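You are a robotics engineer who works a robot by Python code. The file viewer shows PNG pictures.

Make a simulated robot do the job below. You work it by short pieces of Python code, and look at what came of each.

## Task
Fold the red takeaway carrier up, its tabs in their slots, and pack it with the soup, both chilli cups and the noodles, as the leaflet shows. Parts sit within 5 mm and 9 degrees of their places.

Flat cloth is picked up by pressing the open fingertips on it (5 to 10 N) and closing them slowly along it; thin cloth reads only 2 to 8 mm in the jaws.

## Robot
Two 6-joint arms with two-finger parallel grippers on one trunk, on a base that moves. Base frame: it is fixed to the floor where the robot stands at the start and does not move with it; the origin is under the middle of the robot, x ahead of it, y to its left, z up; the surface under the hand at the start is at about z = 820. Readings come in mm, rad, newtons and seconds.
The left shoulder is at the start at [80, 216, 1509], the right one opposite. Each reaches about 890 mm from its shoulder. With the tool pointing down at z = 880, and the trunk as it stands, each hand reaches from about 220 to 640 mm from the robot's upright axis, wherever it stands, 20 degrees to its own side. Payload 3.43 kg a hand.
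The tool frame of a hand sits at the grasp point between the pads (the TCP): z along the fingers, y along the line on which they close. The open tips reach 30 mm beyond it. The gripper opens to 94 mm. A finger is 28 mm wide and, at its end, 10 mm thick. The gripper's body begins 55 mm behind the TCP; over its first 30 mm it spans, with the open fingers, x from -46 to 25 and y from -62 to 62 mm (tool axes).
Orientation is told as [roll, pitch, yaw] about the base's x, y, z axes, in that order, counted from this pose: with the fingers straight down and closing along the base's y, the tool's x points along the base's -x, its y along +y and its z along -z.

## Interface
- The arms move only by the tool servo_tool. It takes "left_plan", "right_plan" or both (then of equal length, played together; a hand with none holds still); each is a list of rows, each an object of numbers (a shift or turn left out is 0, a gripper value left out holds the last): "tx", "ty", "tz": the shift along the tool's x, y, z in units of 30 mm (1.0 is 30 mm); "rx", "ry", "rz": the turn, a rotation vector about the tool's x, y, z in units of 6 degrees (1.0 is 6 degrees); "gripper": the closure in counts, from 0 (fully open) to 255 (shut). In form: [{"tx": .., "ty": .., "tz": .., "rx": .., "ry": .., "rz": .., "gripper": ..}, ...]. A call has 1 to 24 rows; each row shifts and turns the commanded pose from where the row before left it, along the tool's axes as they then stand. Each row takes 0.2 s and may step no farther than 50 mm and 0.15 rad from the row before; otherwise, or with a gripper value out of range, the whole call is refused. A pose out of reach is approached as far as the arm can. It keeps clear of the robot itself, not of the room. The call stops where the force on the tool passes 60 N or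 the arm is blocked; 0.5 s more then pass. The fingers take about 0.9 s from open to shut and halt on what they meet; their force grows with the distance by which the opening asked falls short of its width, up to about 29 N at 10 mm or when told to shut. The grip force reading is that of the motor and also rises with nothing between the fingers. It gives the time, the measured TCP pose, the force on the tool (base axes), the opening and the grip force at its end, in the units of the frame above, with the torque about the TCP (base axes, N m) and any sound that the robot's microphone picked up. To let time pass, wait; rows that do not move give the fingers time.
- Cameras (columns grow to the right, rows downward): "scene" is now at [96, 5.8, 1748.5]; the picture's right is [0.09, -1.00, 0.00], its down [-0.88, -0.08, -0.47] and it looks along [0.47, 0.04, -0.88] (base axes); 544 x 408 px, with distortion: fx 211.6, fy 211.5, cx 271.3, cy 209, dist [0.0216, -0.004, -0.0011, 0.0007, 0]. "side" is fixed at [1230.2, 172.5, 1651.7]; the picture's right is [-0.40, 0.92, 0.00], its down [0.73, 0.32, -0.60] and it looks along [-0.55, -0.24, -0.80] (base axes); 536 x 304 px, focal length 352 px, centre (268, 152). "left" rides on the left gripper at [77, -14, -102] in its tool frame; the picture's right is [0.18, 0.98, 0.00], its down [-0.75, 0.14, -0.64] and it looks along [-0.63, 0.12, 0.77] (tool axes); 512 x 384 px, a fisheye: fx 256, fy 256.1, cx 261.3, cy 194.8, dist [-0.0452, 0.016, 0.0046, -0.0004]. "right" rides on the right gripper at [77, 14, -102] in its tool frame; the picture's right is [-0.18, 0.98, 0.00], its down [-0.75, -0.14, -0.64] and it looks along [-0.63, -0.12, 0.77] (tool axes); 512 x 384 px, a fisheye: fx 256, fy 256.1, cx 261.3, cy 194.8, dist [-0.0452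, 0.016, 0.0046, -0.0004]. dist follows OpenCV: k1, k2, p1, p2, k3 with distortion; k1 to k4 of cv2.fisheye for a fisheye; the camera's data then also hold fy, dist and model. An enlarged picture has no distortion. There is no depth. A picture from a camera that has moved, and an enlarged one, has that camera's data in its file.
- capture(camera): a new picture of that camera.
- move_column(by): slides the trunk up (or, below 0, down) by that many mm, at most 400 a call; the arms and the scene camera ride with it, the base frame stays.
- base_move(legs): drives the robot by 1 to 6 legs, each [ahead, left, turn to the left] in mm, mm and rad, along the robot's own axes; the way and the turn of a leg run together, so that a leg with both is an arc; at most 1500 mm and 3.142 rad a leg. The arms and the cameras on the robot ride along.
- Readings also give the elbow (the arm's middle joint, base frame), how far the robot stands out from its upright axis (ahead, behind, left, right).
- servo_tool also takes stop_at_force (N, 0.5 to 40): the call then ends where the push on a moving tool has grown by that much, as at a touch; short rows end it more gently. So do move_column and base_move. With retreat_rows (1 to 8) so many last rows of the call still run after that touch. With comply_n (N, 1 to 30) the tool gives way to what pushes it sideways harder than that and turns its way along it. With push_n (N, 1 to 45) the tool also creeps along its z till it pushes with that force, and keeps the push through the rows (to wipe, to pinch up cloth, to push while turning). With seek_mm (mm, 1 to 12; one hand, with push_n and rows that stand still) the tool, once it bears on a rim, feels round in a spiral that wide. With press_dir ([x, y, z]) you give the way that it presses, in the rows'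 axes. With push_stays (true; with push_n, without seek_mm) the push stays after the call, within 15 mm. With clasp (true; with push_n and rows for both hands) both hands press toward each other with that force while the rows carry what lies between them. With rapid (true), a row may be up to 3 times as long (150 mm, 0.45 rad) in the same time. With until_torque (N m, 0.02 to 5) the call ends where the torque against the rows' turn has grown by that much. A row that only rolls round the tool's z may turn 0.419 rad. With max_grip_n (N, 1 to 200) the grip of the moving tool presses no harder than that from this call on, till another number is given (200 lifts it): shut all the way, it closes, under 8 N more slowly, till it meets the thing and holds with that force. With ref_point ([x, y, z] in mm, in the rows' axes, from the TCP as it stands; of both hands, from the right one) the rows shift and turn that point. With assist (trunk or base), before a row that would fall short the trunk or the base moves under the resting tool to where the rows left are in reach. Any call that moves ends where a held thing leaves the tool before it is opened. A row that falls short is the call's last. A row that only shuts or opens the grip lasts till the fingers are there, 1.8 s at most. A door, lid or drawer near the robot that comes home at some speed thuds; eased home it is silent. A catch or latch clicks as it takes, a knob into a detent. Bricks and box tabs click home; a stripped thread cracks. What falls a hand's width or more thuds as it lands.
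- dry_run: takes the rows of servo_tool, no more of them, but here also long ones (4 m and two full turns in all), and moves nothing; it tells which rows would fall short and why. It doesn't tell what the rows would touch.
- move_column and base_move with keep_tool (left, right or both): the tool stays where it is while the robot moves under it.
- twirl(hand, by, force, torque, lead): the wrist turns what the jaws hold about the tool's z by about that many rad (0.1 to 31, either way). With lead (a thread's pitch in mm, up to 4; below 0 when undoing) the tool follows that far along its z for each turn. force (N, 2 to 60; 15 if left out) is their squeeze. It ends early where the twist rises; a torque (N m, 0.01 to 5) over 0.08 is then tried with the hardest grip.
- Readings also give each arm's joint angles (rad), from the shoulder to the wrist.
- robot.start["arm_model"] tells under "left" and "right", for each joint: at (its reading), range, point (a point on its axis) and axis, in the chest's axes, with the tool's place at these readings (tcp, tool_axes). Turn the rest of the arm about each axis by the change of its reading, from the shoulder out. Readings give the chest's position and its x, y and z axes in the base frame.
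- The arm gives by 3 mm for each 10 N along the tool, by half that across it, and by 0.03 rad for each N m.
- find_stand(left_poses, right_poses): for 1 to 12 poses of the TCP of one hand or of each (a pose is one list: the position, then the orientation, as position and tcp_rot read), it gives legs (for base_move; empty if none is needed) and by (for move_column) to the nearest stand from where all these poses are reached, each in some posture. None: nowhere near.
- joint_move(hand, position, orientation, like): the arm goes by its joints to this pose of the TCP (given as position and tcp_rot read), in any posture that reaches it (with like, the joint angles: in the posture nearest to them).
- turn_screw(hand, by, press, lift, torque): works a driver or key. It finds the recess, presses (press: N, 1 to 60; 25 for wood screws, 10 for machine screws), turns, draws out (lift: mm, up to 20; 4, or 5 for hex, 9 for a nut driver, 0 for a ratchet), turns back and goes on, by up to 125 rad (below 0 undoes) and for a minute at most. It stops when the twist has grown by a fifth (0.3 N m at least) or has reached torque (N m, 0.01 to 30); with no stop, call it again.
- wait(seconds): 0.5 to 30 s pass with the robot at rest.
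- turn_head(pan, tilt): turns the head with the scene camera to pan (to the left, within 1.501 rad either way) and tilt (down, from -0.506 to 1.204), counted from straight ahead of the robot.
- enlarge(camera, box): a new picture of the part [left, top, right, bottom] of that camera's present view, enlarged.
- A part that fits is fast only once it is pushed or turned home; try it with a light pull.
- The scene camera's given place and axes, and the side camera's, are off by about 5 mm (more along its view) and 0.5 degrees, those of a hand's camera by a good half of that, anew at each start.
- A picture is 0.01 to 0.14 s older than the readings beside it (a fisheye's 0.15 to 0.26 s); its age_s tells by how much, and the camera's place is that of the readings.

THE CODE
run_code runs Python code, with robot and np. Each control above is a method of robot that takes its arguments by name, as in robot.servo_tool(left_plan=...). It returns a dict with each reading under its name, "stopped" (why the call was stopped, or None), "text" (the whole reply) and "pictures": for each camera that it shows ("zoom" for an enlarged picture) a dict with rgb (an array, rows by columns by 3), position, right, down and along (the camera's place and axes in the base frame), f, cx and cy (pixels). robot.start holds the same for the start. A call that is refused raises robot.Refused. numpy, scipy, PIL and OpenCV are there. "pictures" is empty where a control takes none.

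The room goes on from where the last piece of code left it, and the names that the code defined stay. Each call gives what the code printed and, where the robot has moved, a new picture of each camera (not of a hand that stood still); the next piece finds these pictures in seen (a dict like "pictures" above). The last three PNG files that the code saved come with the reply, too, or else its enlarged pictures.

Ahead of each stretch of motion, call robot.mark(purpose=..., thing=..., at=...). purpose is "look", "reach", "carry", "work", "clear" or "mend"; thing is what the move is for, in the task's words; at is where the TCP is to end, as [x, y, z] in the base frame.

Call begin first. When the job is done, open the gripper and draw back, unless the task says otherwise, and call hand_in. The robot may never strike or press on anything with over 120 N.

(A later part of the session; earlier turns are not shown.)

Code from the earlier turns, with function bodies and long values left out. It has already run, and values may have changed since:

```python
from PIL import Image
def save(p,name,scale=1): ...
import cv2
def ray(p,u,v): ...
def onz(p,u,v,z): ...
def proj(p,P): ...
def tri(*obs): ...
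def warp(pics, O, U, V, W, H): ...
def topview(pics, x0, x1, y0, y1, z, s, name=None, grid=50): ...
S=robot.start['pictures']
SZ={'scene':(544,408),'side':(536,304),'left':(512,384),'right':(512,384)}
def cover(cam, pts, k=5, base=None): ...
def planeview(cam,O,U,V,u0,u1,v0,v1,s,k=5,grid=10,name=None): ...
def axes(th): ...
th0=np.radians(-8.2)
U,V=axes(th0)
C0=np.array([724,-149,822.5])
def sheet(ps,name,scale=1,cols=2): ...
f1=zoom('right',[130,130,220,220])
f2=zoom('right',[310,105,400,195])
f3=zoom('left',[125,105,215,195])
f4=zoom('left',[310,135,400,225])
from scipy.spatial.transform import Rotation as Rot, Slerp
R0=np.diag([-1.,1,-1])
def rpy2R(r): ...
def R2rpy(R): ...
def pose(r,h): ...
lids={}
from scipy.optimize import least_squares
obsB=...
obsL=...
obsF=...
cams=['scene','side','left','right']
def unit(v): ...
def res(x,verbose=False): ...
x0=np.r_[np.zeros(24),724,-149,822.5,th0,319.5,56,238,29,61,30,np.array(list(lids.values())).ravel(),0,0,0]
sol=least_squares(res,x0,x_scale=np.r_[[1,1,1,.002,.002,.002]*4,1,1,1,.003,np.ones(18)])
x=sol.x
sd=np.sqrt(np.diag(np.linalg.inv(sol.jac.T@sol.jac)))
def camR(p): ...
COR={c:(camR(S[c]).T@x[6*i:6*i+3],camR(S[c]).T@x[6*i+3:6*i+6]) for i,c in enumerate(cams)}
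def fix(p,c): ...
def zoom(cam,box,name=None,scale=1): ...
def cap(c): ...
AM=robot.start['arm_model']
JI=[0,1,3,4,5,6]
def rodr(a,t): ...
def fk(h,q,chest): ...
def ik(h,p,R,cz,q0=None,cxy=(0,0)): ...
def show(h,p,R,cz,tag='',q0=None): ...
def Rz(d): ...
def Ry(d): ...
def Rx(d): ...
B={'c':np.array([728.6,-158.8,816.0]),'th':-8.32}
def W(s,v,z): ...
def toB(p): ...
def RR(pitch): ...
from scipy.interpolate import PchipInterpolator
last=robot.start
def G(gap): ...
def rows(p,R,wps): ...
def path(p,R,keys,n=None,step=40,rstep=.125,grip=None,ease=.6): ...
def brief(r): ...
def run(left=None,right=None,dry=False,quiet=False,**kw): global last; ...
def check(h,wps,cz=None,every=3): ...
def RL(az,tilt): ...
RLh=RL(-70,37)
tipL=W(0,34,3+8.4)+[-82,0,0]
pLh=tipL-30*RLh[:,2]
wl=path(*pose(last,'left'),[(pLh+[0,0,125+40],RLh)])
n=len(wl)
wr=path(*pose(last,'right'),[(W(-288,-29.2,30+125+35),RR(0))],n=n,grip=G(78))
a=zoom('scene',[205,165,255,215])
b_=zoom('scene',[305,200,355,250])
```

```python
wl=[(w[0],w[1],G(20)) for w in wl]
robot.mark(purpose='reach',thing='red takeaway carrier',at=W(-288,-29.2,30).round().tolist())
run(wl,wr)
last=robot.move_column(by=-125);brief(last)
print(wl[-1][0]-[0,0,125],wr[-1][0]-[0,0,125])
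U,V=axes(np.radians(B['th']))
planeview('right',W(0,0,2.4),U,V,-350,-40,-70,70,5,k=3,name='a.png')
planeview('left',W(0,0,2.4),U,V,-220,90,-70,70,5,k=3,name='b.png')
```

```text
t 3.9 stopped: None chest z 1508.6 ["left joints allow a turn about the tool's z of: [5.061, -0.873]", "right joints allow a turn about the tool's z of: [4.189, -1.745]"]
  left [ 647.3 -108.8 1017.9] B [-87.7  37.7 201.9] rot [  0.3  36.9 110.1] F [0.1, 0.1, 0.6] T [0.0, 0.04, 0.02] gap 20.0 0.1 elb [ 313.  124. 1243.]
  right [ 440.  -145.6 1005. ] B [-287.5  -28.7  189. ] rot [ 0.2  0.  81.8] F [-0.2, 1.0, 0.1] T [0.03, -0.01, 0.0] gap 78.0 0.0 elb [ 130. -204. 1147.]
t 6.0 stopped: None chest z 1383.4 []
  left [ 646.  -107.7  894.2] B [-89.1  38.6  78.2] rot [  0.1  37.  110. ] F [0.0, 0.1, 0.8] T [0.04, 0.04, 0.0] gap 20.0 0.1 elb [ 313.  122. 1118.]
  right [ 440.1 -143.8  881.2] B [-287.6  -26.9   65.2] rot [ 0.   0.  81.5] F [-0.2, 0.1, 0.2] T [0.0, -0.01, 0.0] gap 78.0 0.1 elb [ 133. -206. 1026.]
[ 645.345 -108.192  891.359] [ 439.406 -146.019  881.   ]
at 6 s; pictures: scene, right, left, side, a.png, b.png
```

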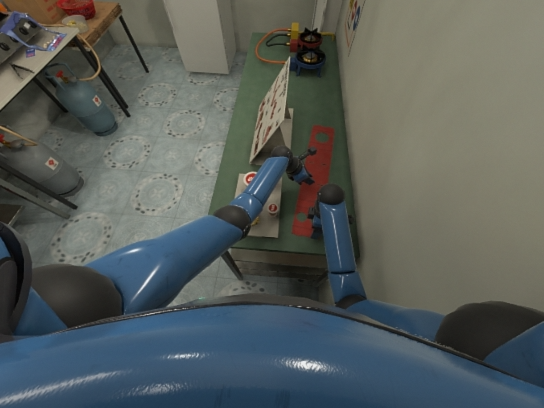

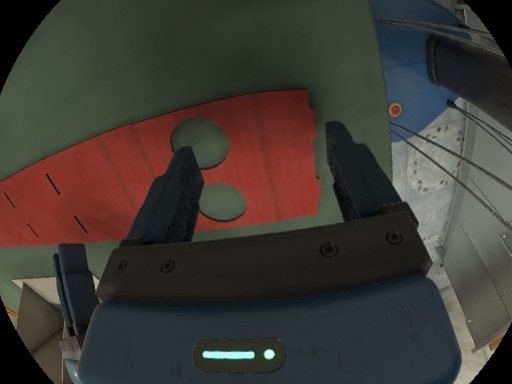

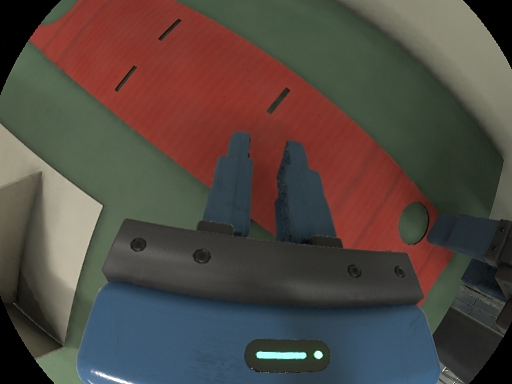

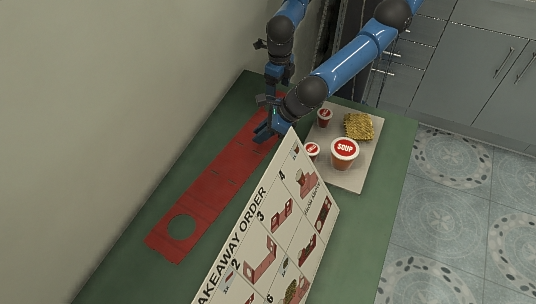

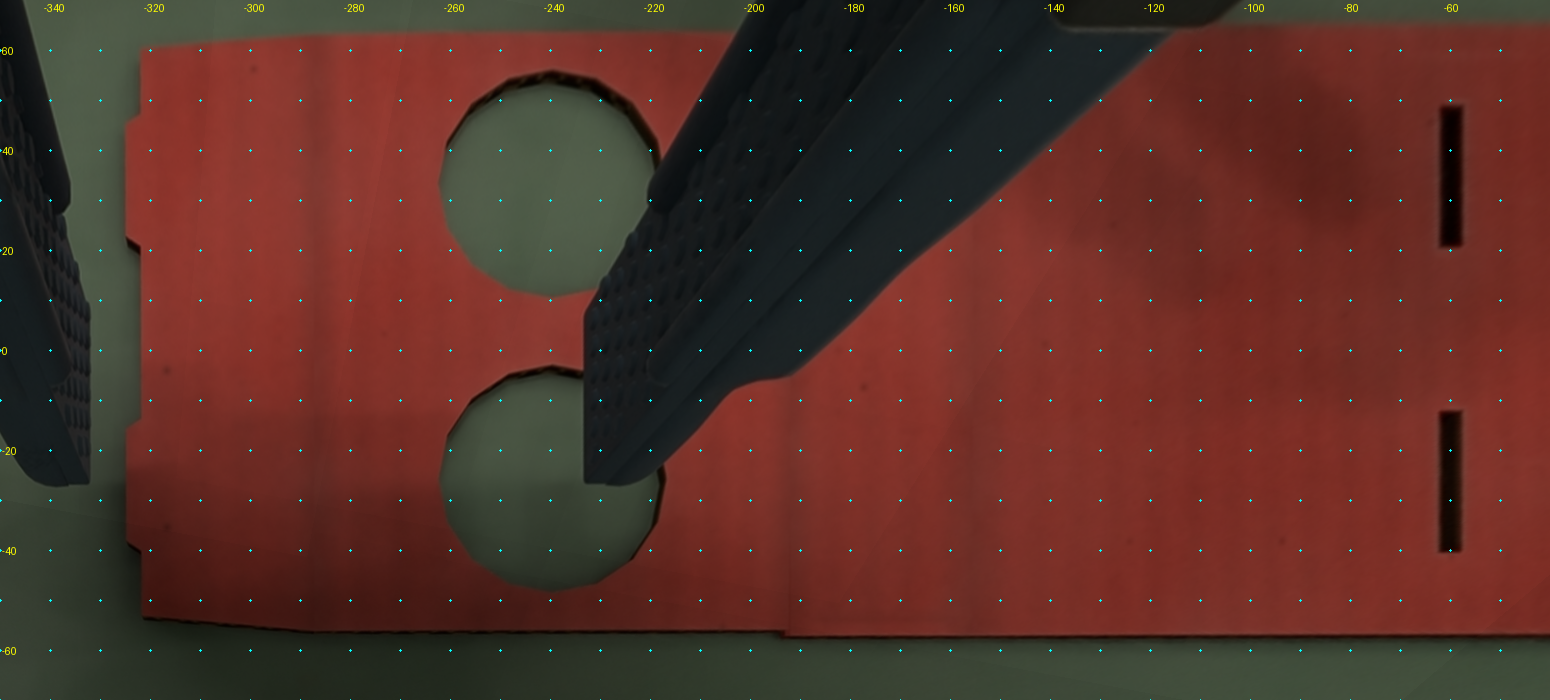

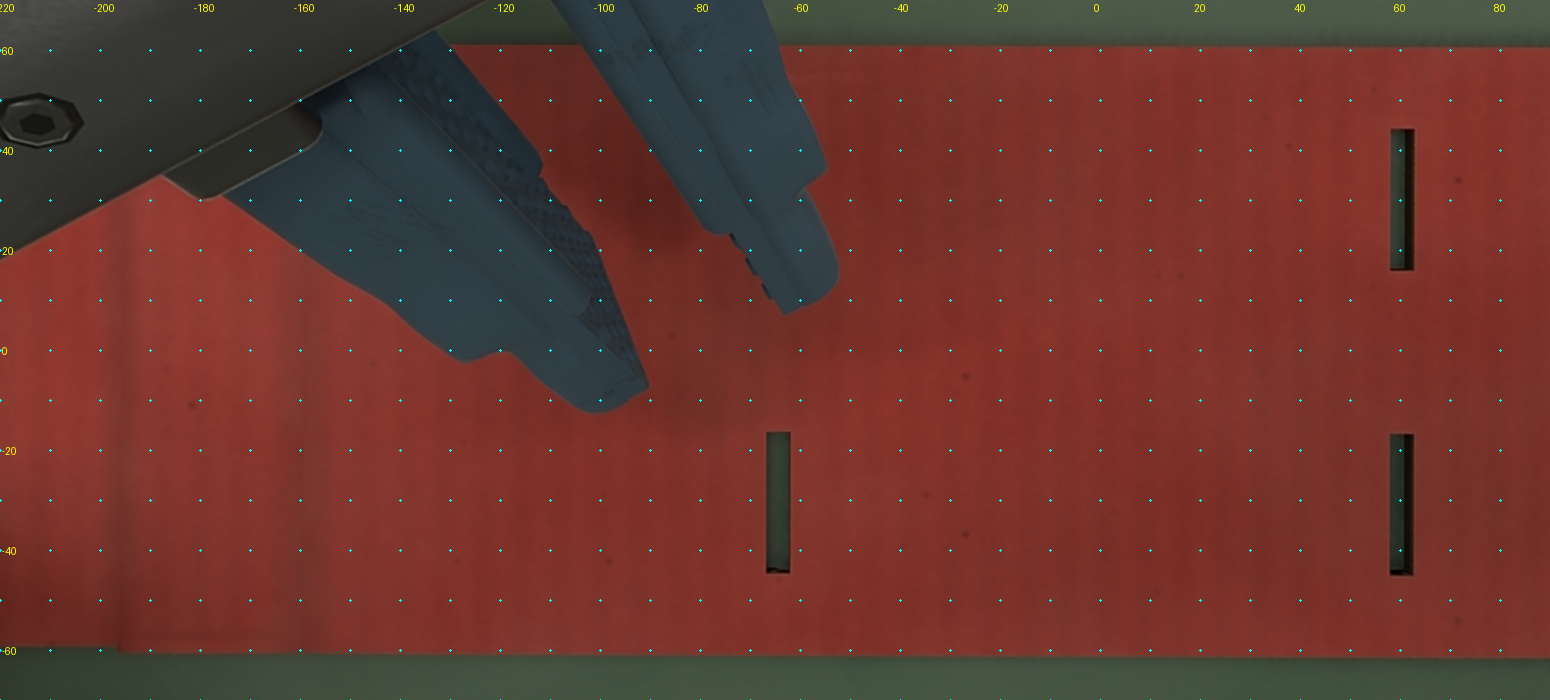

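```python
CMD={'left':[wl[-1][0]-[0,0,125],wl[-1][1]],'right':[wr[-1][0]-[0,0,125],wr[-1][1]]}
def run(left=None,right=None,dry=False,quiet=False,**kw):
    global last
    ws={h:w for h,w in(('left',left),('right',right)) if w is not None}
    pl={h+'_plan':rows(*CMD[h],w) for h,w in ws.items()}
    if dry: print(robot.dry_run(**{k:v[:24] for k,v in pl.items()})['text']);return
    n=len(list(pl.values())[0])
    for i in range(0,n,24):
        last=robot.servo_tool(**{k:v[i:i+24] for k,v in pl.items()},**kw)
        if last['stopped']:break
    for h,w in ws.items():
        p,R=pose(last,h)
        if not quiet: print(h,'meas-cmd',(p-w[-1][0]).round(1),np.degrees(Rot.from_matrix(R@w[-1][1].T).as_rotvec()).round(1))
        if last['stopped'] or 'push_n' in kw:
            same=all(np.allclose(x[1],CMD[h][1]) for x in w)
            CMD[h]=[p,CMD[h][1] if same else R]
        else: CMD[h]=[np.array(w[-1][0]),w[-1][1]]
    if not quiet:brief(last)
    return last
def line(h,d,n,grip=None):
    p,R=CMD[h];return [(p+np.array(d,float)*(i+1)/n,R,grip) for i in range(n)]
def dB(s,v,z): return Rz(B['th'])@np.array([s,v,z],float)
run(right=line('right',dB(-3,0,-26),3))
run(right=line('right',[0,0,-12],15),stop_at_force=2)
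```

```text
right meas-cmd [1.6 0.8 0.2] [ 0.   0.  -0.1]
t 6.9 stopped: None chest z 1383.4 ["right joints allow a turn about the tool's z of: [4.189, -1.745]"]
  left [ 646.2 -107.7  893.7] B [-88.9  38.6  77.7] rot [  0.1  37.  109.9] F [0.2, 0.0, -0.8] T [-0.04, 0.01, 0.01] gap 20.0 0.1 elb [ 313.  122. 1118.]
  right [ 438.  -144.8  855.2] B [-289.6  -28.2   39.2] rot [ 0.   0.  81.5] F [-0.2, -0.4, -0.3] T [-0.02, 0.02, -0.01] gap 78.0 0.1 elb [ 124. -209. 1023.]
right meas-cmd [0.1 0.1 6.3] [ 0.   0.  -0.1]
t 9.0 stopped: stopped in row 8 (right hand): the force on the tool changed by as much as was asked; the commanded pose now lies on the row's line, as far along as the tool got chest z 1383.3 ["right joints allow a turn about the tool's z of: [4.189, -1.745]", "stopped in row 8 (right hand): the force on the tool changed by as much as was asked; the commanded pose now lies on the row's line, as far along as the tool got"]
  left [ 646.  -107.7  893.7] B [-89.1  38.6  77.7] rot [  0.1  37.  109.9] F [0.1, 0.3, -0.5] T [0.02, 0.01, -0.05] gap 20.0 0.1 elb [ 313.  122. 1118.]
  right [ 436.5 -145.5  849.3] B [-291.   -29.1   33.3] rot [ 0.   0.  81.5] F [-0.3, -0.7, 0.1] T [0.01, -0.03, -0.05] gap 77.9 0.0 elb [ 123. -207. 1022.]
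at 9 s; pictures: scene, right, side
```

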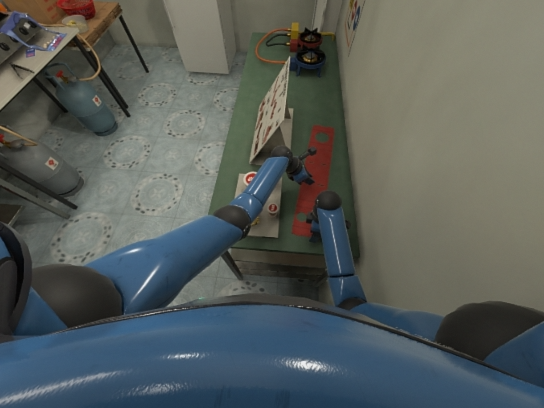

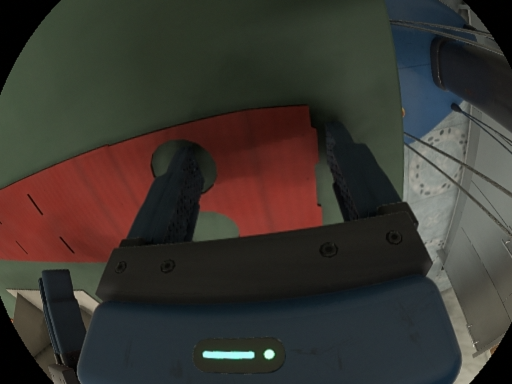

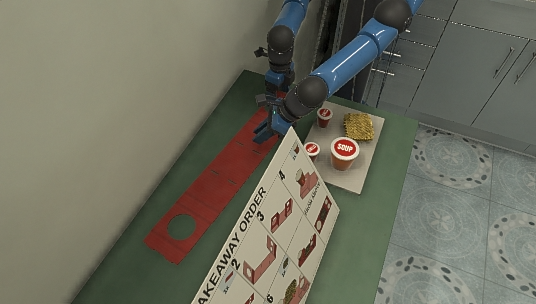

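```python
B['c'][2]=819.3
a=zoom('right',[135,120,235,220]);b_=zoom('right',[280,95,380,195]);sheet([a,b_],'a.png',1.5)
planeview('right',W(0,0,2.5),U,V,-400,-40,-70,70,4,k=3,name='b.png')
c=cap('right');print([onz(c,u,v,819.3) for u,v in((385,5),(401,110),(403,190))])
```

```text
a.png tile 512 512
[array([ 348.191, -212.544,  819.3  ]), array([ 348.621, -149.646,  819.3  ]), array([347.969, -85.14 , 819.3  ])]
at 9 s; pictures: a.png, b.png
```

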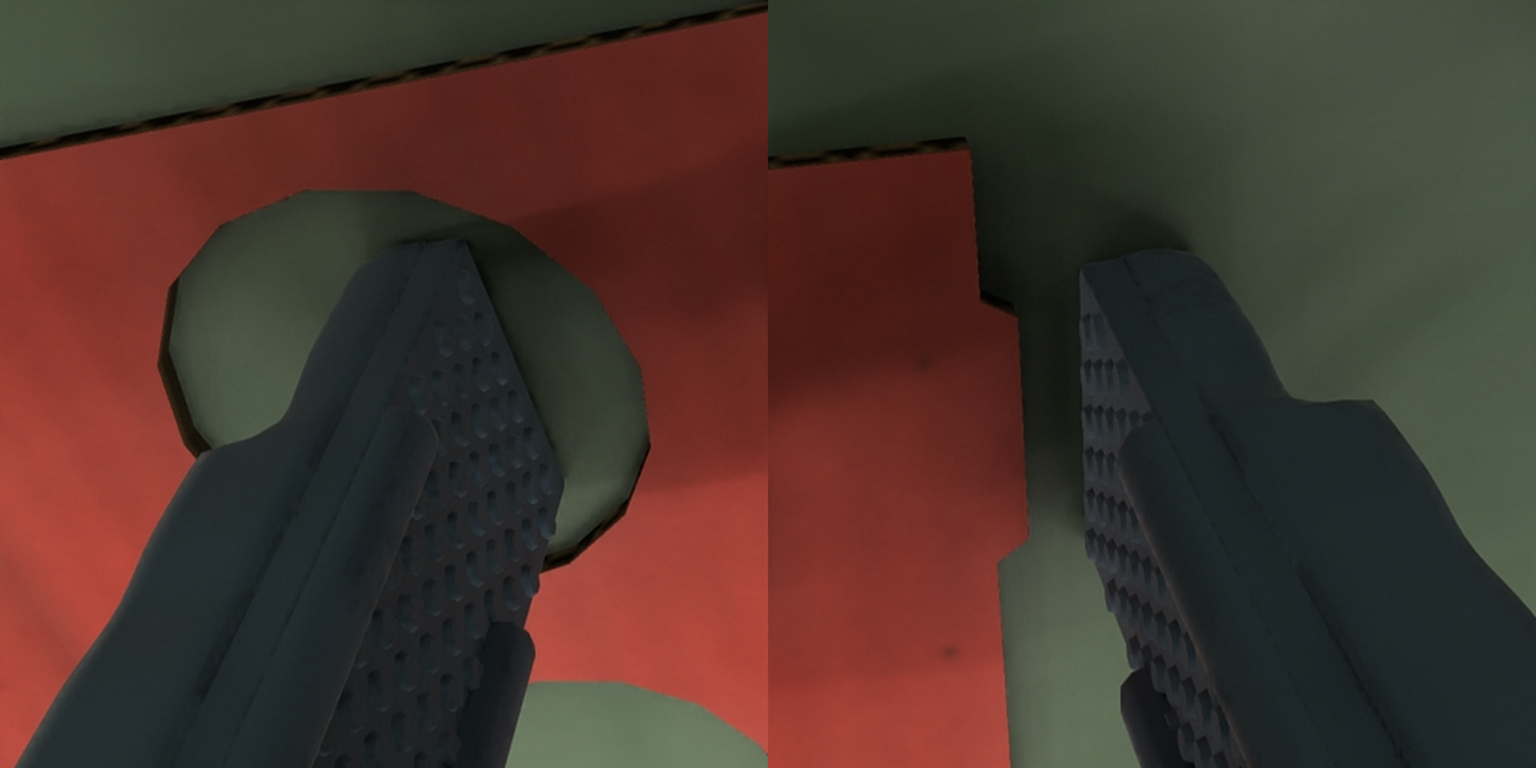

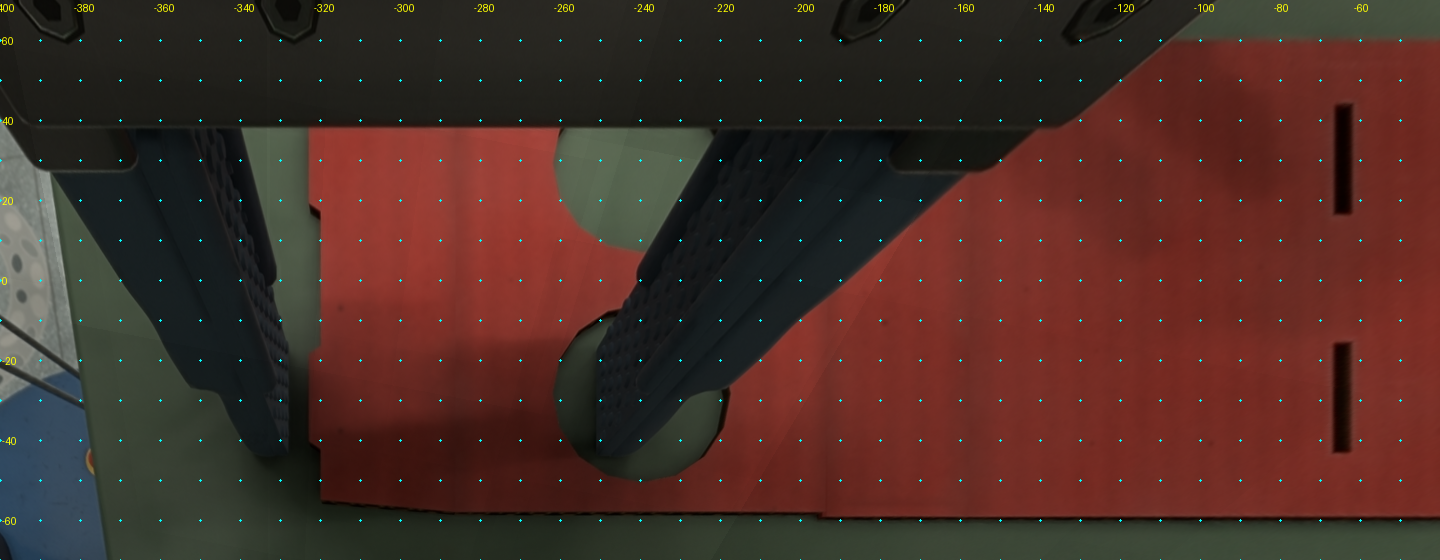

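```python
def run(left=None,right=None,dry=False,quiet=False,**kw):
    global last
    ws={h:w for h,w in(('left',left),('right',right)) if w is not None}
    pl={h+'_plan':rows(*CMD[h],w) for h,w in ws.items()}
    if dry: print(robot.dry_run(**{k:v[:24] for k,v in pl.items()})['text']);return
    n=len(list(pl.values())[0])
    for i in range(0,n,24):
        last=robot.servo_tool(**{k:v[i:i+24] for k,v in pl.items()},**kw)
        if last['stopped']:break
    for h,w in ws.items():
        p,R=pose(last,h)
        if not quiet: print(h,'meas-cmd',(p-w[-1][0]).round(1),np.degrees(Rot.from_matrix(R@w[-1][1].T).as_rotvec()).round(1))
        if last['stopped']:
            pts=[CMD[h]]+list(w);best=None
            for a,b in zip(pts[:-1],pts[1:]):
                d=b[0]-a[0];t=float(np.clip((p-a[0])@d/max(d@d,1e-9),0,1));q=a[0]+t*d
                Rq=Slerp([0,1],Rot.from_matrix([a[1],b[1]]))(t).as_matrix()
                e=np.linalg.norm(q-p)+100*Rot.from_matrix(Rq.T@R).magnitude()
                if best is None or e<best[0]:best=(e,q,Rq)
            CMD[h]=[best[1],best[2]]
        elif 'push_n' in kw:
            d=w[-1][1]@np.array(kw.get('press_dir',[0,0,1.]));CMD[h]=[w[-1][0]+d*((p-w[-1][0])@d),w[-1][1]]
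        else: CMD[h]=[np.array(w[-1][0]),w[-1][1]]
    if not quiet:brief(last)
    return last
def brief(r):
    print('t',r['time'],'stopped:',r['stopped'],'chest z',r['chest position'][2],[l for l in r['text'].split('\n') if not l.startswith(('left_','right_','time','trunk t','robot x','stands','chest','head','stopped in','left joints allow','right joints allow')) and l.strip()])
    for h in('left','right'):
        print(' ',h,np.round(r[h+'_position'],1),'B',toB(r[h+'_position']).round(1),'rot',np.degrees(r[h+'_tcp_rot']).round(1),'F',r[h+'_ft_force'],'T',r[h+'_wrist_torque'],'gap',r[h+'_finger_gap'],r[h+'_gripper_force'],'elb',np.round(r[h+'_elbow']))
CMD['right'][0]=np.array([436.44,-145.58,849.3])
p,R=CMD['right']
robot.mark(purpose='work',thing='red takeaway carrier',at=(p+[-83,0,0]).round().tolist())
run(right=[(p,R,None)]+path(p,R,[(p+[-83,0,0],R)],n=9,ease=.45),push_n=2.5)
B['c'][0]-=78
planeview('right',W(0,0,2.5),U,V,-400,-40,-70,70,4,k=3,name='a.png')
planeview('left',W(0,0,2.5),U,V,-220,90,-70,70,4,k=3,name='b.png')
```

```text
right meas-cmd [-0.3  0.6  1.3] [ 0.  -0.1 -0.1]
t 11.4 stopped: None chest z 1383.3 []
  left [ 646.  -107.8  893.8] B [-89.1  38.5  74.5] rot [  0.1  37.  109.9] F [0.5, -0.8, 0.0] T [-0.03, 0.03, 0.01] gap 20.0 0.0 elb [ 313.  122. 1118.]
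  right [ 353.1 -145.   850.6] B [-373.5  -40.7   31.3] rot [-0.1 -0.1 81.5] F [0.2, -1.5, 2.0] T [-0.04, -0.09, -0.06] gap 78.1 0.1 elb [  46. -228. 1023.]
at 11 s; pictures: scene, right, side, a.png, b.png
```

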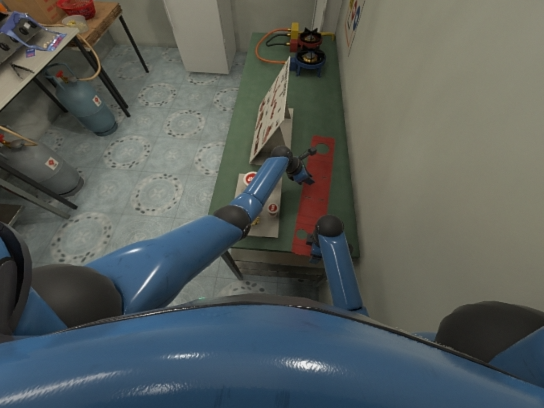

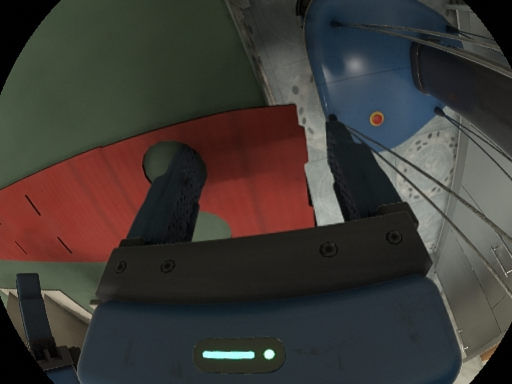

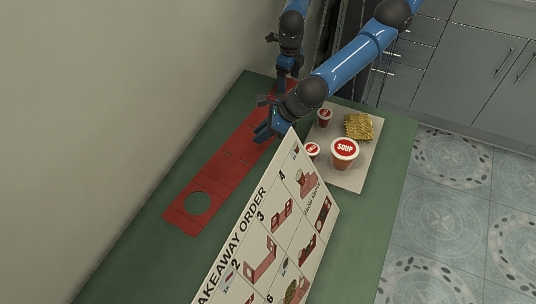

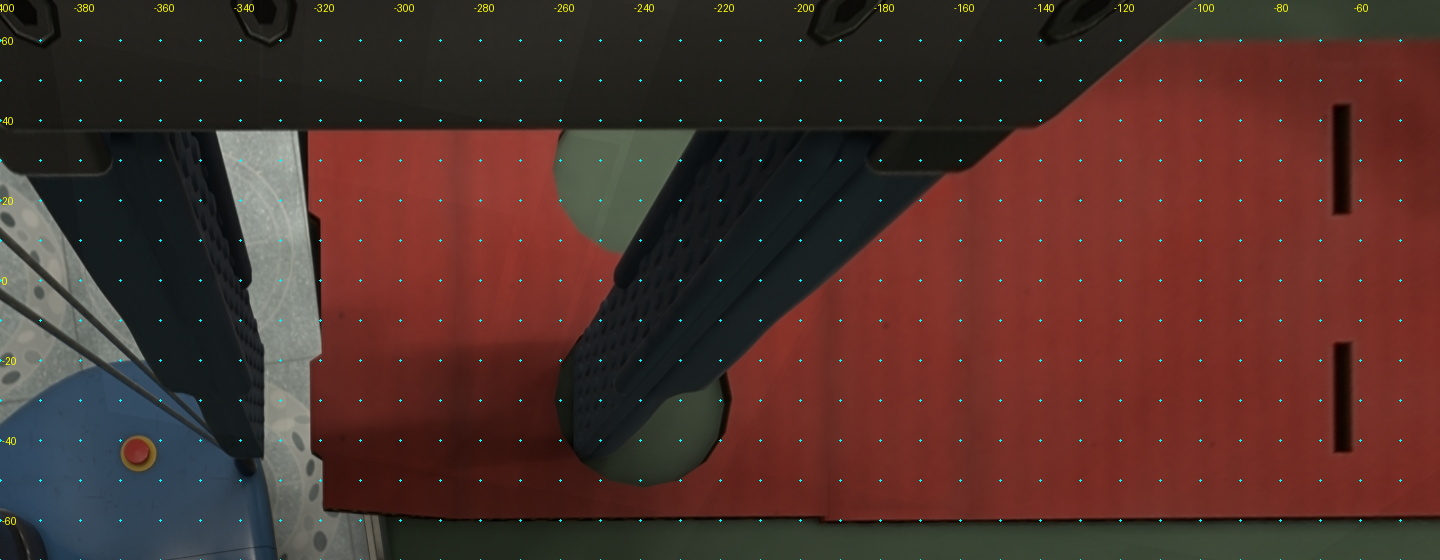

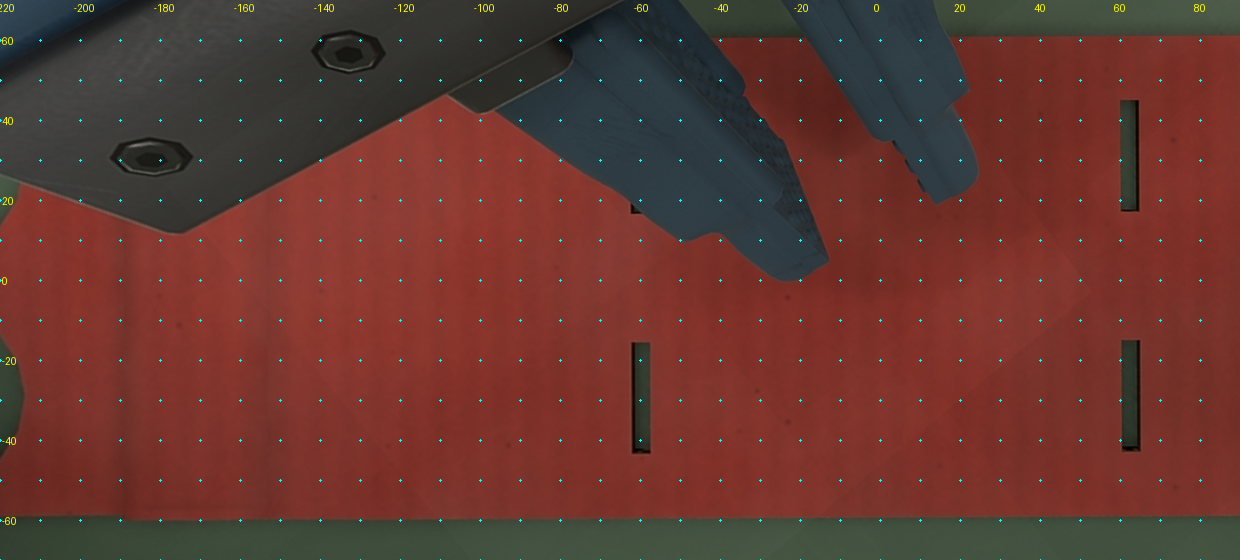

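```python
def redmask(a):
    a=a.astype(float);return (a[...,0]>1.55*a[...,1])&(a[...,0]>55)
FE={'hl':(-238,29,44,44),'hr':(-238,-29,44,44),'hs':(238,0,72,72),'snl':(-61,30,4.6,27.6),'snr':(-61,-30,4.6,27.6),'sfl':(61,30,4.6,27.6),'sfr':(61,-30,4.6,27.6)}
def feats(cam,keys=None,k=5):
    U,V=axes(np.radians(B['th']));out={};base=cap(cam)
    for n in keys or FE:
        s,v,w,h=FE[n];uv=proj(base,W(s,v,2.7))[0]
        if not(5<uv[0]<SZ[cam][0]-5 and 5<uv[1]<SZ[cam][1]-5):continue
        m=10;sc=8
        _,raw=planeview(cam,W(s,v,2.7),U,V,-w/2-m,w/2+m,-h/2-m,h/2+m,sc,k=k)
        N,lab,st,ce=cv2.connectedComponentsWithStats((~redmask(raw)).astype(np.uint8))
        for i in range(1,N):
            if abs(st[i,2]/sc-w)<1.6 and abs(st[i,3]/sc-h)<1.6 and st[i,4]/sc**2>(.72 if w>10 else .8)*w*h:
                out[n]=(s+ce[i][0]/sc-w/2-m,v+h/2+m-ce[i][1]/sc)
    return out
B['c'][2]=820
S2={c:robot.capture(camera=c)['pictures'][c] for c in cams}
obs2={}
for c in cams:
    f=feats(c);print(c,{k:np.round(v,1).tolist() for k,v in f.items()})
    q=fix(S2[c],c);obs2[c]={k:camR(q).T@unit(W(*v,2.7)-q['position']) for k,v in f.items()}
for h in('left','right'):
    p,R=pose(last,h);print(h,R.T@(S2[h]['position']-p), CMD[h][1].T@(S2[h]['position']-CMD[h][0]))
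print(c['position'] if isinstance(c,dict) else '',a['position'],fix(S2['right'],'right')['position'])
```

```text
scene {'snl': [-63.6, 29.9], 'snr': [-63.1, -30.5], 'sfr': [59.6, -29.6]}
side {'hs': [242.3, 3.6], 'snr': [-57.1, -28.5], 'sfl': [65.2, 32.3], 'sfr': [65.6, -27.7]}
left {'hs': [237.9, 2.2], 'snr': [-59.6, -28.9], 'sfl': [62.0, 31.3], 'sfr': [62.3, -28.4]}
right {'snl': [-66.4, 29.5], 'snr': [-66.1, -29.7]}
left [  77.455  -14.067 -100.418] [  78.807  -14.915 -102.442]
right [ 76.874  13.716 -99.591] [ 76.413  14.435 -99.5  ]
 [ 413.263 -217.36   949.672] [ 329.16  -217.059  949.673]
at 11 s; pictures: 301_zoom.png, 303_zoom.png, 305_zoom.png
```

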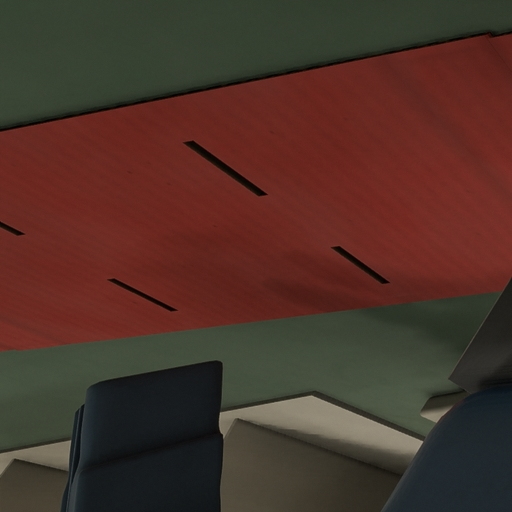

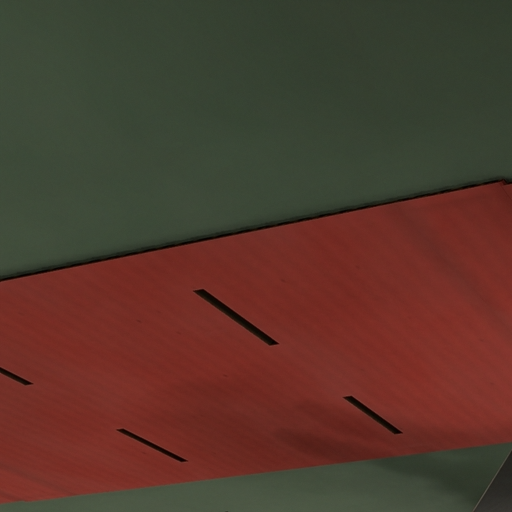

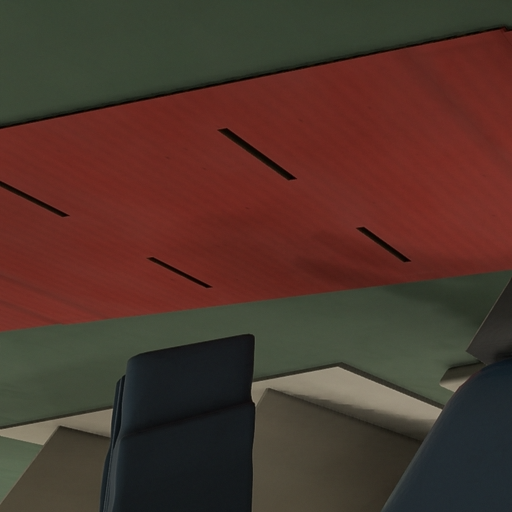

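```python
MNT={h:[] for h in('left','right')}
def addmnt(h,r,pic):
    p,R=pose(r,h);MNT[h].append((camR(pic).T@(p-pic['position']),camR(pic).T@R))
for h in MNT: addmnt(h,robot.start,S[h]);addmnt(h,last,S2[h])
MNT['right'].append((MNT['right'][1][0]+camR(S2['right']).T@np.array([436.5-353.1-84.103,-145.5+145+.3,849.3-850.6]),MNT['right'][1][1]))
def toolfrom(h,pic):
    t=np.mean([m[0] for m in MNT[h]],0);Rm=Rot.from_matrix([m[1] for m in MNT[h]]).mean().as_matrix()
    return pic['position']+camR(pic)@t,Rot.from_matrix(camR(pic)@Rm).as_matrix()
def true(h,add=True):
    pic=robot.capture(camera=h)['pictures'][h]
    if add:addmnt(h,last,pic)
    return toolfrom(h,pic)
OBS=[]  # cam, raw picture pose, ray in camera axes, key, blank state
for c in obsB:
    for k,(a_,b_) in obsB[c].items(): OBS.append((c,S[c],camR(S[c]).T@unit(C0+axes(th0)[0]*a_+axes(th0)[1]*b_-S[c]['position']),k,0))
for n in obsL:
    for c,(a_,b_) in obsL[n].items(): OBS.append((c,S[c],camR(S[c]).T@unit(lids[n]+[a_,b_,0]-S[c]['position']),n,0))
for h,f,(fx,sg),uv in obsF:
    p,R=toolfrom(h,S[h]);OBS.append((h,S[h],camR(S[h]).T@ray(f,*uv)[1],p+R@np.array([fx,sg*47,30]),0))
for c in obs2:
    for k,d in obs2[c].items(): OBS.append((c,S2[c],d,k,1))
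q=fix(S2['right'],'right');S1=dict(S2['right']);sh=np.array([84.103,-.3,0]);S1['position']=S1['position']+sh
for k,v in {'nr':(-319.1,-57.0),'hr':(-239.6,-29.9)}.items(): OBS.append(('right',S2['right'],camR(q).T@unit(W(*v,1.8)-q['position']),k,1))
for k,v in {'nr':(-319.8,-55.0),'hr':(-239.8,-28.3),'snl':(-64.2,30.2),'snr':(-64.5,-29.3)}.items(): OBS.append(('right',S1,camR(q).T@unit(W(*v,1.8)+[78,0,0]-q['position']-sh),k,0))
def res(x,verbose=False):
    cz,e,w,hs,hv,ss,sv=x[24:31];Ls=dict(zip(lids,x[37:46].reshape(3,3)))
    M={'nl':(-e,w),'nr':(-e,-w),'fl':(e,w),'fr':(e,-w),'hl':(-hs,hv),'hr':(-hs,-hv),'hs':(hs,0),'snl':(-ss,sv),'snr':(-ss,-sv),'sfl':(ss,sv),'sfr':(ss,-sv)}
    out=[]
    for c,pic,d,k,st in OBS:
        i=cams.index(c);sig=.3
        if not isinstance(k,str):X=k;sig=.4
        elif k in Ls:X=Ls[k]
        else:
            cx,cy,th=x[31+3*st:34+3*st];u,v=axes(th);X=np.array([cx,cy,cz])+u*M[k][0]+v*M[k][1]
        if c=='scene' and st:sig=1
        r=camR(pic).T@(X-pic['position'])-x[6*i:6*i+3];dd=Rot.from_rotvec(x[6*i+3:6*i+6]).apply(unit(d));r=r-dd*(r@dd);out.extend(r/sig)
        if verbose:print(c,k if isinstance(k,str) else 'fing',st,round(np.linalg.norm(r),2),end='; ')
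    for i,c in enumerate(cams):
        k=1 if i<2 else .55
        out.extend(x[6*i:6*i+3]/(4*k));out.extend(x[6*i+3:6*i+6]/(0.007*k))
    out.append((cz-822.7)/.3)
    return np.array(out)
x0=np.r_[np.zeros(24),822.7,319.5,56,238,29,61,30,728,-158,th0,650,-158,th0,np.array(list(lids.values())).ravel()]
sol=least_squares(res,x0,x_scale='jac');x=sol.x;res(x,True);print()
print(x[:24].reshape(4,6));print(x[24:31],x[31:37],np.degrees(x[[33,36]]));print(x[37:46].reshape(3,3))
Image.new('RGB',(8,8)).save('a.png')
```

```text
right nl 0 0.34; right nr 0 0.29; right hl 0 0.27; right hr 0 0.27; right snl 0 0.16; right snr 0 0.04; side sfl 0 0.16; side sfr 0 0.17; side hs 0 0.13; side fl 0 0.45; side fr 0 0.28; side nl 0 0.42; side nr 0 0.12; side hl 0 0.26; side hr 0 0.34; side snl 0 0.05; side snr 0 0.07; scene nl 0 0.09; scene nr 0 0.18; scene hl 0 0.1; scene hr 0 0.04; scene snl 0 0.29; scene snr 0 0.13; scene sfl 0 0.05; scene sfr 0 0.03; scene hs 0 0.29; scene fl 0 0.17; scene fr 0 0.22; left hl 0 0.5; left hr 0 0.57; left snl 0 0.27; left snr 0 0.08; left sfl 0 0.4; left sfr 0 0.1; scene soup 0 0.21; side soup 0 0.23; left soup 0 0.58; right soup 0 0.42; scene cF 0 0.17; side cF 0 0.1; left cF 0 0.23; scene cN 0 0.24; side cN 0 0.27; left cN 0 0.4; right cN 0 0.11; right fing 0 0.87; right fing 0 1.14; right fing 0 0.43; right fing 0 0.54; left fing 0 0.61; left fing 0 0.24; left fing 0 1.37; left fing 0 1.22; scene snl 1 0.41; scene snr 1 0.63; scene sfr 1 0.42; side hs 1 0.25; side snr 1 0.37; side sfl 1 0.33; side sfr 1 0.29; left hs 1 0.27; left snr 1 0.38; left sfl 1 0.26; left sfr 1 0.29; right snl 1 0.7; right snr 1 0.57; right nr 1 0.4; right hr 1 0.77; right nr 0 0.34; right hr 0 0.14; right snl 0 0.5; right snr 0 0.2; 
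[[ 1.023  0.949  3.941  0.003  0.009  0.002]
 [-5.545 -1.978 -2.216 -0.001 -0.001 -0.002]
 [-0.894 -0.38  -1.564 -0.002 -0.004 -0.006]
 [ 0.187  1.318 -0.598  0.001  0.001  0.005]]
[821.624 320.976  55.962 239.39   29.133  61.671  30.154] [ 728.372 -158.046   -0.146  651.483 -157.997   -0.139] [-8.355 -7.984]
[[614.491 120.972 901.304]
 [638.703  36.077 883.252]
 [495.2    26.906 883.148]]
at 11 s; pictures: a.png
```

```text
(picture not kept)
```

```python
def res2(x,verbose=False,sf=.005,sa=1.5):
    cz,e,w,hs,hv,ss,sv=x[24:31];Ls=dict(zip(lids,x[37:46].reshape(3,3)));fs=x[46:50];ao=x[50:62].reshape(4,3)
    M={'nl':(-e,w),'nr':(-e,-w),'fl':(e,w),'fr':(e,-w),'hl':(-hs,hv),'hr':(-hs,-hv),'hs':(hs,0),'snl':(-ss,sv),'snr':(-ss,-sv),'sfl':(ss,sv),'sfr':(ss,-sv)}
    out=[]
    for c,pic,d,k,st in OBS:
        i=cams.index(c);sig=.25;off=0
        if not isinstance(k,str):X=k;sig=.4
        else:
            if i>1:off=ao[2*(i-2)+(pic is not S[c])]
            if k in Ls:X=Ls[k]
            else:
                cx,cy,th=x[31+3*st:34+3*st];u,v=axes(th);X=np.array([cx,cy,cz])+u*M[k][0]+v*M[k][1]
        if c=='scene' and st:sig=1
        r=camR(pic).T@(X-pic['position']-off)-x[6*i:6*i+3];dd=Rot.from_rotvec(x[6*i+3:6*i+6]).apply(unit(d*[1,1,1+fs[i]]));r=r-dd*(r@dd);out.extend(r/sig)
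        if verbose and np.linalg.norm(r)>.4:print(c,k if isinstance(k,str) else 'fing',st,round(np.linalg.norm(r),2),end='; ')
    for i,c in enumerate(cams):
        k=1 if i<2 else .55
        out.extend(x[6*i:6*i+3]/(4*k));out.extend(x[6*i+3:6*i+6]/(0.007*k))
    out.append((cz-822.7)/.5);out.extend(fs/sf);out.extend(ao.ravel()/sa)
    return np.array(out)
sols={}
for sf,sa in((1e-5,.01),(.005,.01),(1e-5,1.5),(.005,1.5)):
    s_=least_squares(res2,np.r_[x,np.zeros(16)],x_scale='jac',kwargs=dict(sf=sf,sa=sa));y=s_.x;sols[sf,sa]=y
    print('\n==',sf,sa,'cost',round(2*s_.cost,1));res2(y,True,sf,sa);print()
    print(y[:24].reshape(4,6));print(y[24:31],y[31:37],np.degrees(y[[33,36]]));print(y[37:46],y[46:50]*100,y[50:])
```

```text
== 1e-05 0.01 cost 144.4
side fl 0 0.42; left hl 0 0.43; left hr 0 0.54; left soup 0 0.6; right soup 0 0.45; right fing 0 0.6; right fing 0 0.97; right fing 0 0.49; left fing 0 0.72; left fing 0 1.34; left fing 0 1.09; scene snr 1 0.6; scene sfr 1 0.41; right snl 1 0.66; right snr 1 0.48; right hr 1 0.61; right snl 0 0.48; 
[[ 0.776  1.178  4.56   0.004  0.009  0.004]
 [-6.835 -2.187 -2.075 -0.002 -0.    -0.002]
 [-0.93  -0.455 -1.047 -0.003 -0.004 -0.005]
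 [ 0.184  1.284 -0.059  0.003  0.001  0.006]]
[820.743 321.06   55.984 239.434  29.137  61.694  30.162] [ 728.476 -158.157   -0.147  651.514 -158.075   -0.141] [-8.428 -8.054]
[614.835 121.03  900.73  638.964  36.094 882.58  495.436  27.109 882.509] [0. 0. 0. 0.] [ 0.     0.     0.001 -0.001 -0.    -0.     0.     0.     0.     0.001 -0.001  0.   ]

== 0.005 0.01 cost 136.2
left soup 0 0.55; right fing 0 0.61; right fing 0 0.96; right fing 0 0.49; left fing 0 0.52; left fing 0 1.27; left fing 0 1.0; scene snl 1 0.41; scene snr 1 0.71; scene sfr 1 0.45; right snl 1 0.67; right snr 1 0.47; right hr 1 0.56; right snl 0 0.47; 
[[ 1.172  1.668  3.327  0.004  0.008  0.004]
 [-7.266 -1.883 -4.383 -0.001  0.    -0.002]
 [-0.658 -0.756 -2.336 -0.004 -0.006 -0.005]
 [ 0.178  1.293 -0.02   0.002  0.001  0.006]]
[820.72  321.186  55.989 239.55   29.151  61.694  30.159] [ 728.628 -158.051   -0.147  651.612 -158.004   -0.141] [-8.408 -8.057]
[614.862 121.093 900.828 639.039  36.168 882.644 495.397  27.126 882.566] [ 0.101  0.209  0.757 -0.033] [-0.     0.     0.001 -0.001 -0.    -0.     0.     0.     0.     0.001 -0.001  0.   ]

== 1e-05 1.5 cost 87.8
right fing 0 0.54; right fing 0 0.41; left fing 0 0.71; left fing 0 0.69; scene snr 1 0.51; right snl 1 0.61; right snr 1 0.4; right hr 1 0.43; right snl 0 0.5; 
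[[ 1.41  -0.573  2.676  0.003  0.008  0.005]
 [-5.188 -1.494 -2.569 -0.    -0.002 -0.   ]
 [-1.628 -0.56  -0.654 -0.001 -0.003 -0.003]
 [ 0.51   1.418  0.876  0.004 -0.     0.005]]
[821.807 320.946  56.029 239.409  29.182  61.659  30.164] [ 728.434 -158.244   -0.147  651.329 -158.259   -0.141] [-8.443 -8.089]
[615.442 121.264 901.592 639.422  36.207 883.689 495.626  27.179 883.527] [-0.  0. -0. -0.] [ 0.481  1.496  3.214 -1.002  0.015  0.933 -0.201 -0.029  2.078  0.118 -0.658  1.696]

== 0.005 1.5 cost 87.2
right fing 0 0.54; right fing 0 0.41; left fing 0 0.71; left fing 0 0.7; scene snr 1 0.52; right snl 1 0.6; right snr 1 0.4; right hr 1 0.45; right snl 0 0.51; 
[[ 1.587 -0.49   3.128  0.003  0.008  0.005]
 [-5.267 -1.083 -3.946  0.    -0.002  0.   ]
 [-1.679 -0.52  -0.502 -0.    -0.003 -0.003]
 [ 0.53   1.426  0.988  0.004 -0.     0.005]]
[821.832 320.804  55.996 239.305  29.165  61.634  30.148] [ 728.256 -158.247   -0.147  651.154 -158.253   -0.141] [-8.444 -8.089]
[615.371 121.146 901.534 639.33   36.111 883.655 495.582  27.088 883.494] [-0.009  0.217 -0.093 -0.056] [ 0.459  1.397  3.192 -1.174  0.024  0.847 -0.15  -0.015  1.932  0.086 -0.614  1.659]
at 11 s; pictures: none, as the robot has not moved
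```

```python
y=sols[1e-5,1.5]
for i,c in enumerate(cams):
    t=y[6*i:6*i+3].copy()
    t+=camR(S[c]).T@np.array([0,0,{'scene':.8,'side':.8,'left':2.4,'right':2.4}[c]])
    COR[c]=(t,y[6*i+3:6*i+6].copy())
LID=dict(zip(lids,y[37:46].reshape(3,3)+[0,0,.8]))
B['c']=np.array([651.3,-158.3,820.]);B['th']=-8.09
H1,LW,LD,LL,T=155.5,37.5,93.2,37.7,2.7
for h in CMD:
    p,R=true(h,False);print(h,p,CMD[h][0],np.degrees(Rot.from_matrix(R@CMD[h][1].T).as_rotvec()));CMD[h]=[p,R]
def Epose(s,z,pitch,gap,v=-30,fy=1):
    # pose of the right hand with the lower pad edge of one finger (fy=1: the near one) at s,z
    R=RR(pitch);return (W(s,v,z)-R@np.array([0,fy*gap/2,30]),R,G(gap))
pL=W(0,34,T+8.4)-30*RLh[:,2]
robot.mark(purpose='reach',thing='red takeaway carrier',at=pL.round().tolist())
wl=path(*CMD['left'],[(pL+[0,0,3],RLh)],n=5)
wr=path(*CMD['right'],[Epose(-326,-12,12,90)],n=5,grip=G(90))
check('right',wr)
run(wl,wr)
robot.mark(purpose='work',thing='red takeaway carrier',at=pL.round().tolist())
def press(n=15):
    return run(left=line('left',[0,0,0],5),push_n=n,press_dir=(CMD['left'][1].T@[0,0,-1.]).tolist(),push_stays=True)
press()
print(true('left')[0],true('right')[0],CMD['right'][0])
```

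```text
left [ 645.831 -107.867  893.674] [ 645.345 -108.192  891.359] [-0.06   0.019 -0.224]
right [ 353.08  -145.184  850.062] [ 353.44 -145.58  850.6 ] [ 0.026 -0.059 -0.075]
0 err 0.0 [-0.26 -0.21  2.   -0.01 -1.76 -1.17] elb [  41. -226. 1021.] wr [ 348. -145. 1054.] tcp [ 354. -146.  850.]
3 err 0.0 [-0.29 -0.28  2.04 -0.08 -1.6  -1.14] elb [  19. -234. 1025.] wr [ 324. -142. 1049.] tcp [ 360. -147.  847.]
4 err 0.0 [-0.3  -0.29  2.04 -0.09 -1.56 -1.14] elb [  15. -236. 1026.] wr [ 319. -141. 1047.] tcp [ 362. -147.  847.]
left meas-cmd [ 0.4 -0.  -0.7] [-0.   0.2 -0.2]
right meas-cmd [ 0.6  1.4 -1.1] [0.1 0.1 0. ]
t 12.8 stopped: None chest z 1383.3 []
  left [ 650.3 -107.7  857.4] B [-8.1 50.  37.4] rot [  0.2  37.  109.9] F [-0.5, -0.3, 0.6] T [-0.05, 0.0, 0.02] gap 20.0 0.0 elb [ 330.  118. 1141.]
  right [ 362.3 -146.   845.6] B [-287.9  -28.5   25.6] rot [-11.9  -0.1  81.9] F [0.0, 1.0, -0.2] T [0.02, 0.01, -0.01] gap 90.2 0.1 elb [  16. -237. 1025.]
left meas-cmd [ 1.7 -0.2 -3. ] [-0.4 -0.2 -0.1]
t 14.1 stopped: None chest z 1384.1 []
  left [ 651.6 -107.9  855.1] B [-6.8 49.9 35.1] rot [ -0.1  37.4 109.8] F [-4.8, 2.7, 14.0] T [-0.03, 0.14, -0.07] gap 20.0 0.0 elb [ 336.  116. 1149.]
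  right [ 360.6 -147.1  846.5] B [-289.4  -29.8   26.5] rot [-12.   -0.1  81.9] F [-1.0, -0.2, 0.1] T [-0.01, 0.0, -0.03] gap 90.2 0.1 elb [  16. -237. 1025.]
[ 651.596 -107.612  854.55 ] [ 360.19  -147.12   845.739] [ 361.726 -147.441  846.7  ]
at 14 s; pictures: scene, right, left, side
```

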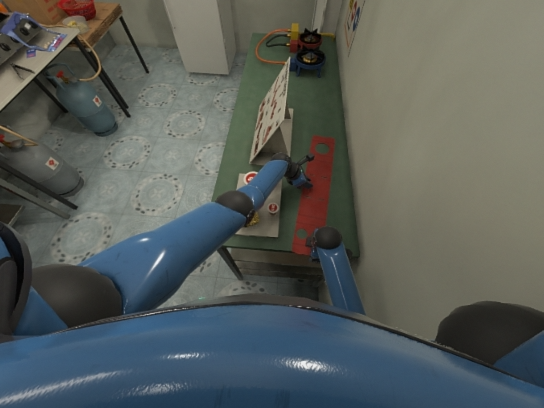

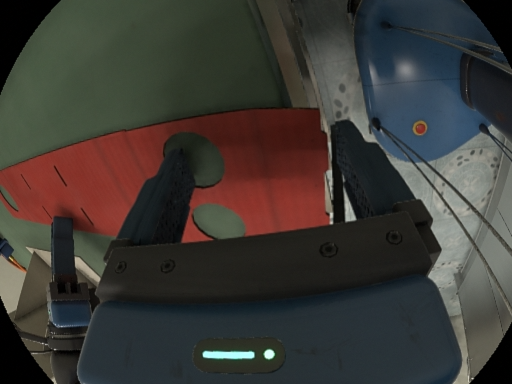

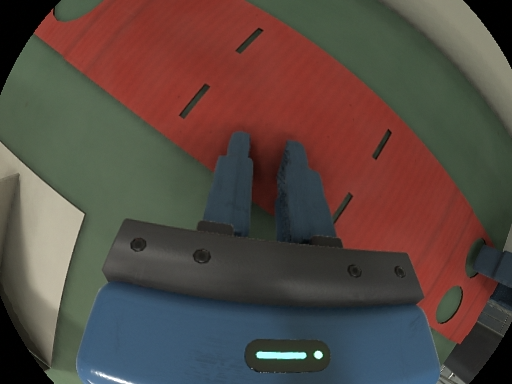

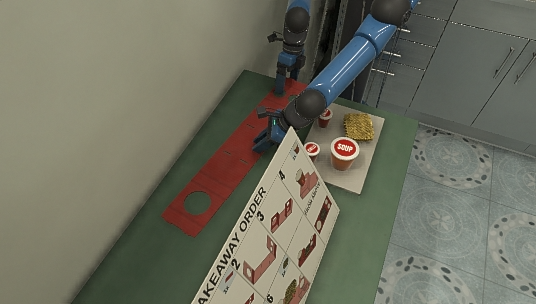

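```python
def chain(t1,t2,t3,sg=-1):
    a=np.radians(np.cumsum([t1,t2,t3]));P=[np.array([sg*H1,T/2])];D=[];N=[]
    for L,x in zip((LW,LD,LL),a):
        d=np.array([sg*np.cos(x),np.sin(x)]);D.append(d);N.append(np.array([sg*np.sin(x),-np.cos(x)]));P.append(P[-1]+L*d)
    return P,D,N   # hinge points, panel directions, outer normals
def sync(h):
    p,R=true(h,False);CMD[h]=[p,CMD[h][1] if Rot.from_matrix(R.T@CMD[h][1]).magnitude()<.008 else R]
def profile(name,s0,s1,z0,z1,v=-59,sc=5,cam='right',k=2.5):
    return planeview(cam,W(0,v,0),dB(1,0,0),[0,0,1],s0,s1,z0,z1,sc,k=k,name=name)[0]
sync('right')
wr=[];off=12.3*np.array([np.sin(np.radians(12)),-np.cos(np.radians(12))])
for t,dl in[(0,-1),(0,1.3),(3,1.5),(9,1.5),(16,1.5),(23,1.5),(30,1.5),(37,1.5),(44,1.5),(51,1.5),(58,1.5),(65,1.5),(72,1.5),(78,1.5)]:
    P,D,N=chain(0,0,t);e=P[3]-dl*D[2]+T/2*N[2]+off;wr.append(Epose(*e,12,90))
for t in(88,97,103,103,103,103):
    P,D,N=chain(0,0,t);e=P[2]+24*D[2]+T/2*N[2];wr.append(Epose(*e,12,90))
robot.mark(purpose='work',thing='red takeaway carrier',at=wr[-1][0].round().tolist())
run(right=[(w[0],w[1],None) for w in wr],stop_at_force=12)
print(true('right')[0],CMD['right'][0])
profile('a.png',-340,-120,-10,90)
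```

```text
right meas-cmd [-31.1   4.2  -9.1] [-0.   0.7  0.3]
t 16.9 stopped: stopped in row 12 (right hand): the force on the tool changed by as much as was asked; the commanded pose now lies on the row's line, as far along as the tool got chest z 1384.1 []
  left [ 654.6 -108.   854.5] B [-3.8 50.3 34.5] rot [ -0.6  37.8 109.8] F [4.8, 0.4, 16.5] T [-0.11, -0.05, 0.03] gap 19.4 0.1 elb [ 343.  113. 1151.]
  right [ 374.1 -149.4  874.6] B [-275.7  -30.2   54.6] rot [-11.3   0.1  82.2] F [-3.0, -0.3, 0.1] T [0.0, 0.07, 0.05] gap 90.6 1.2 elb [  33. -229. 1021.]
[ 373.747 -149.965  874.386] [ 376.952 -149.605  872.195]
at 17 s; pictures: scene, right, left, side, a.png
```

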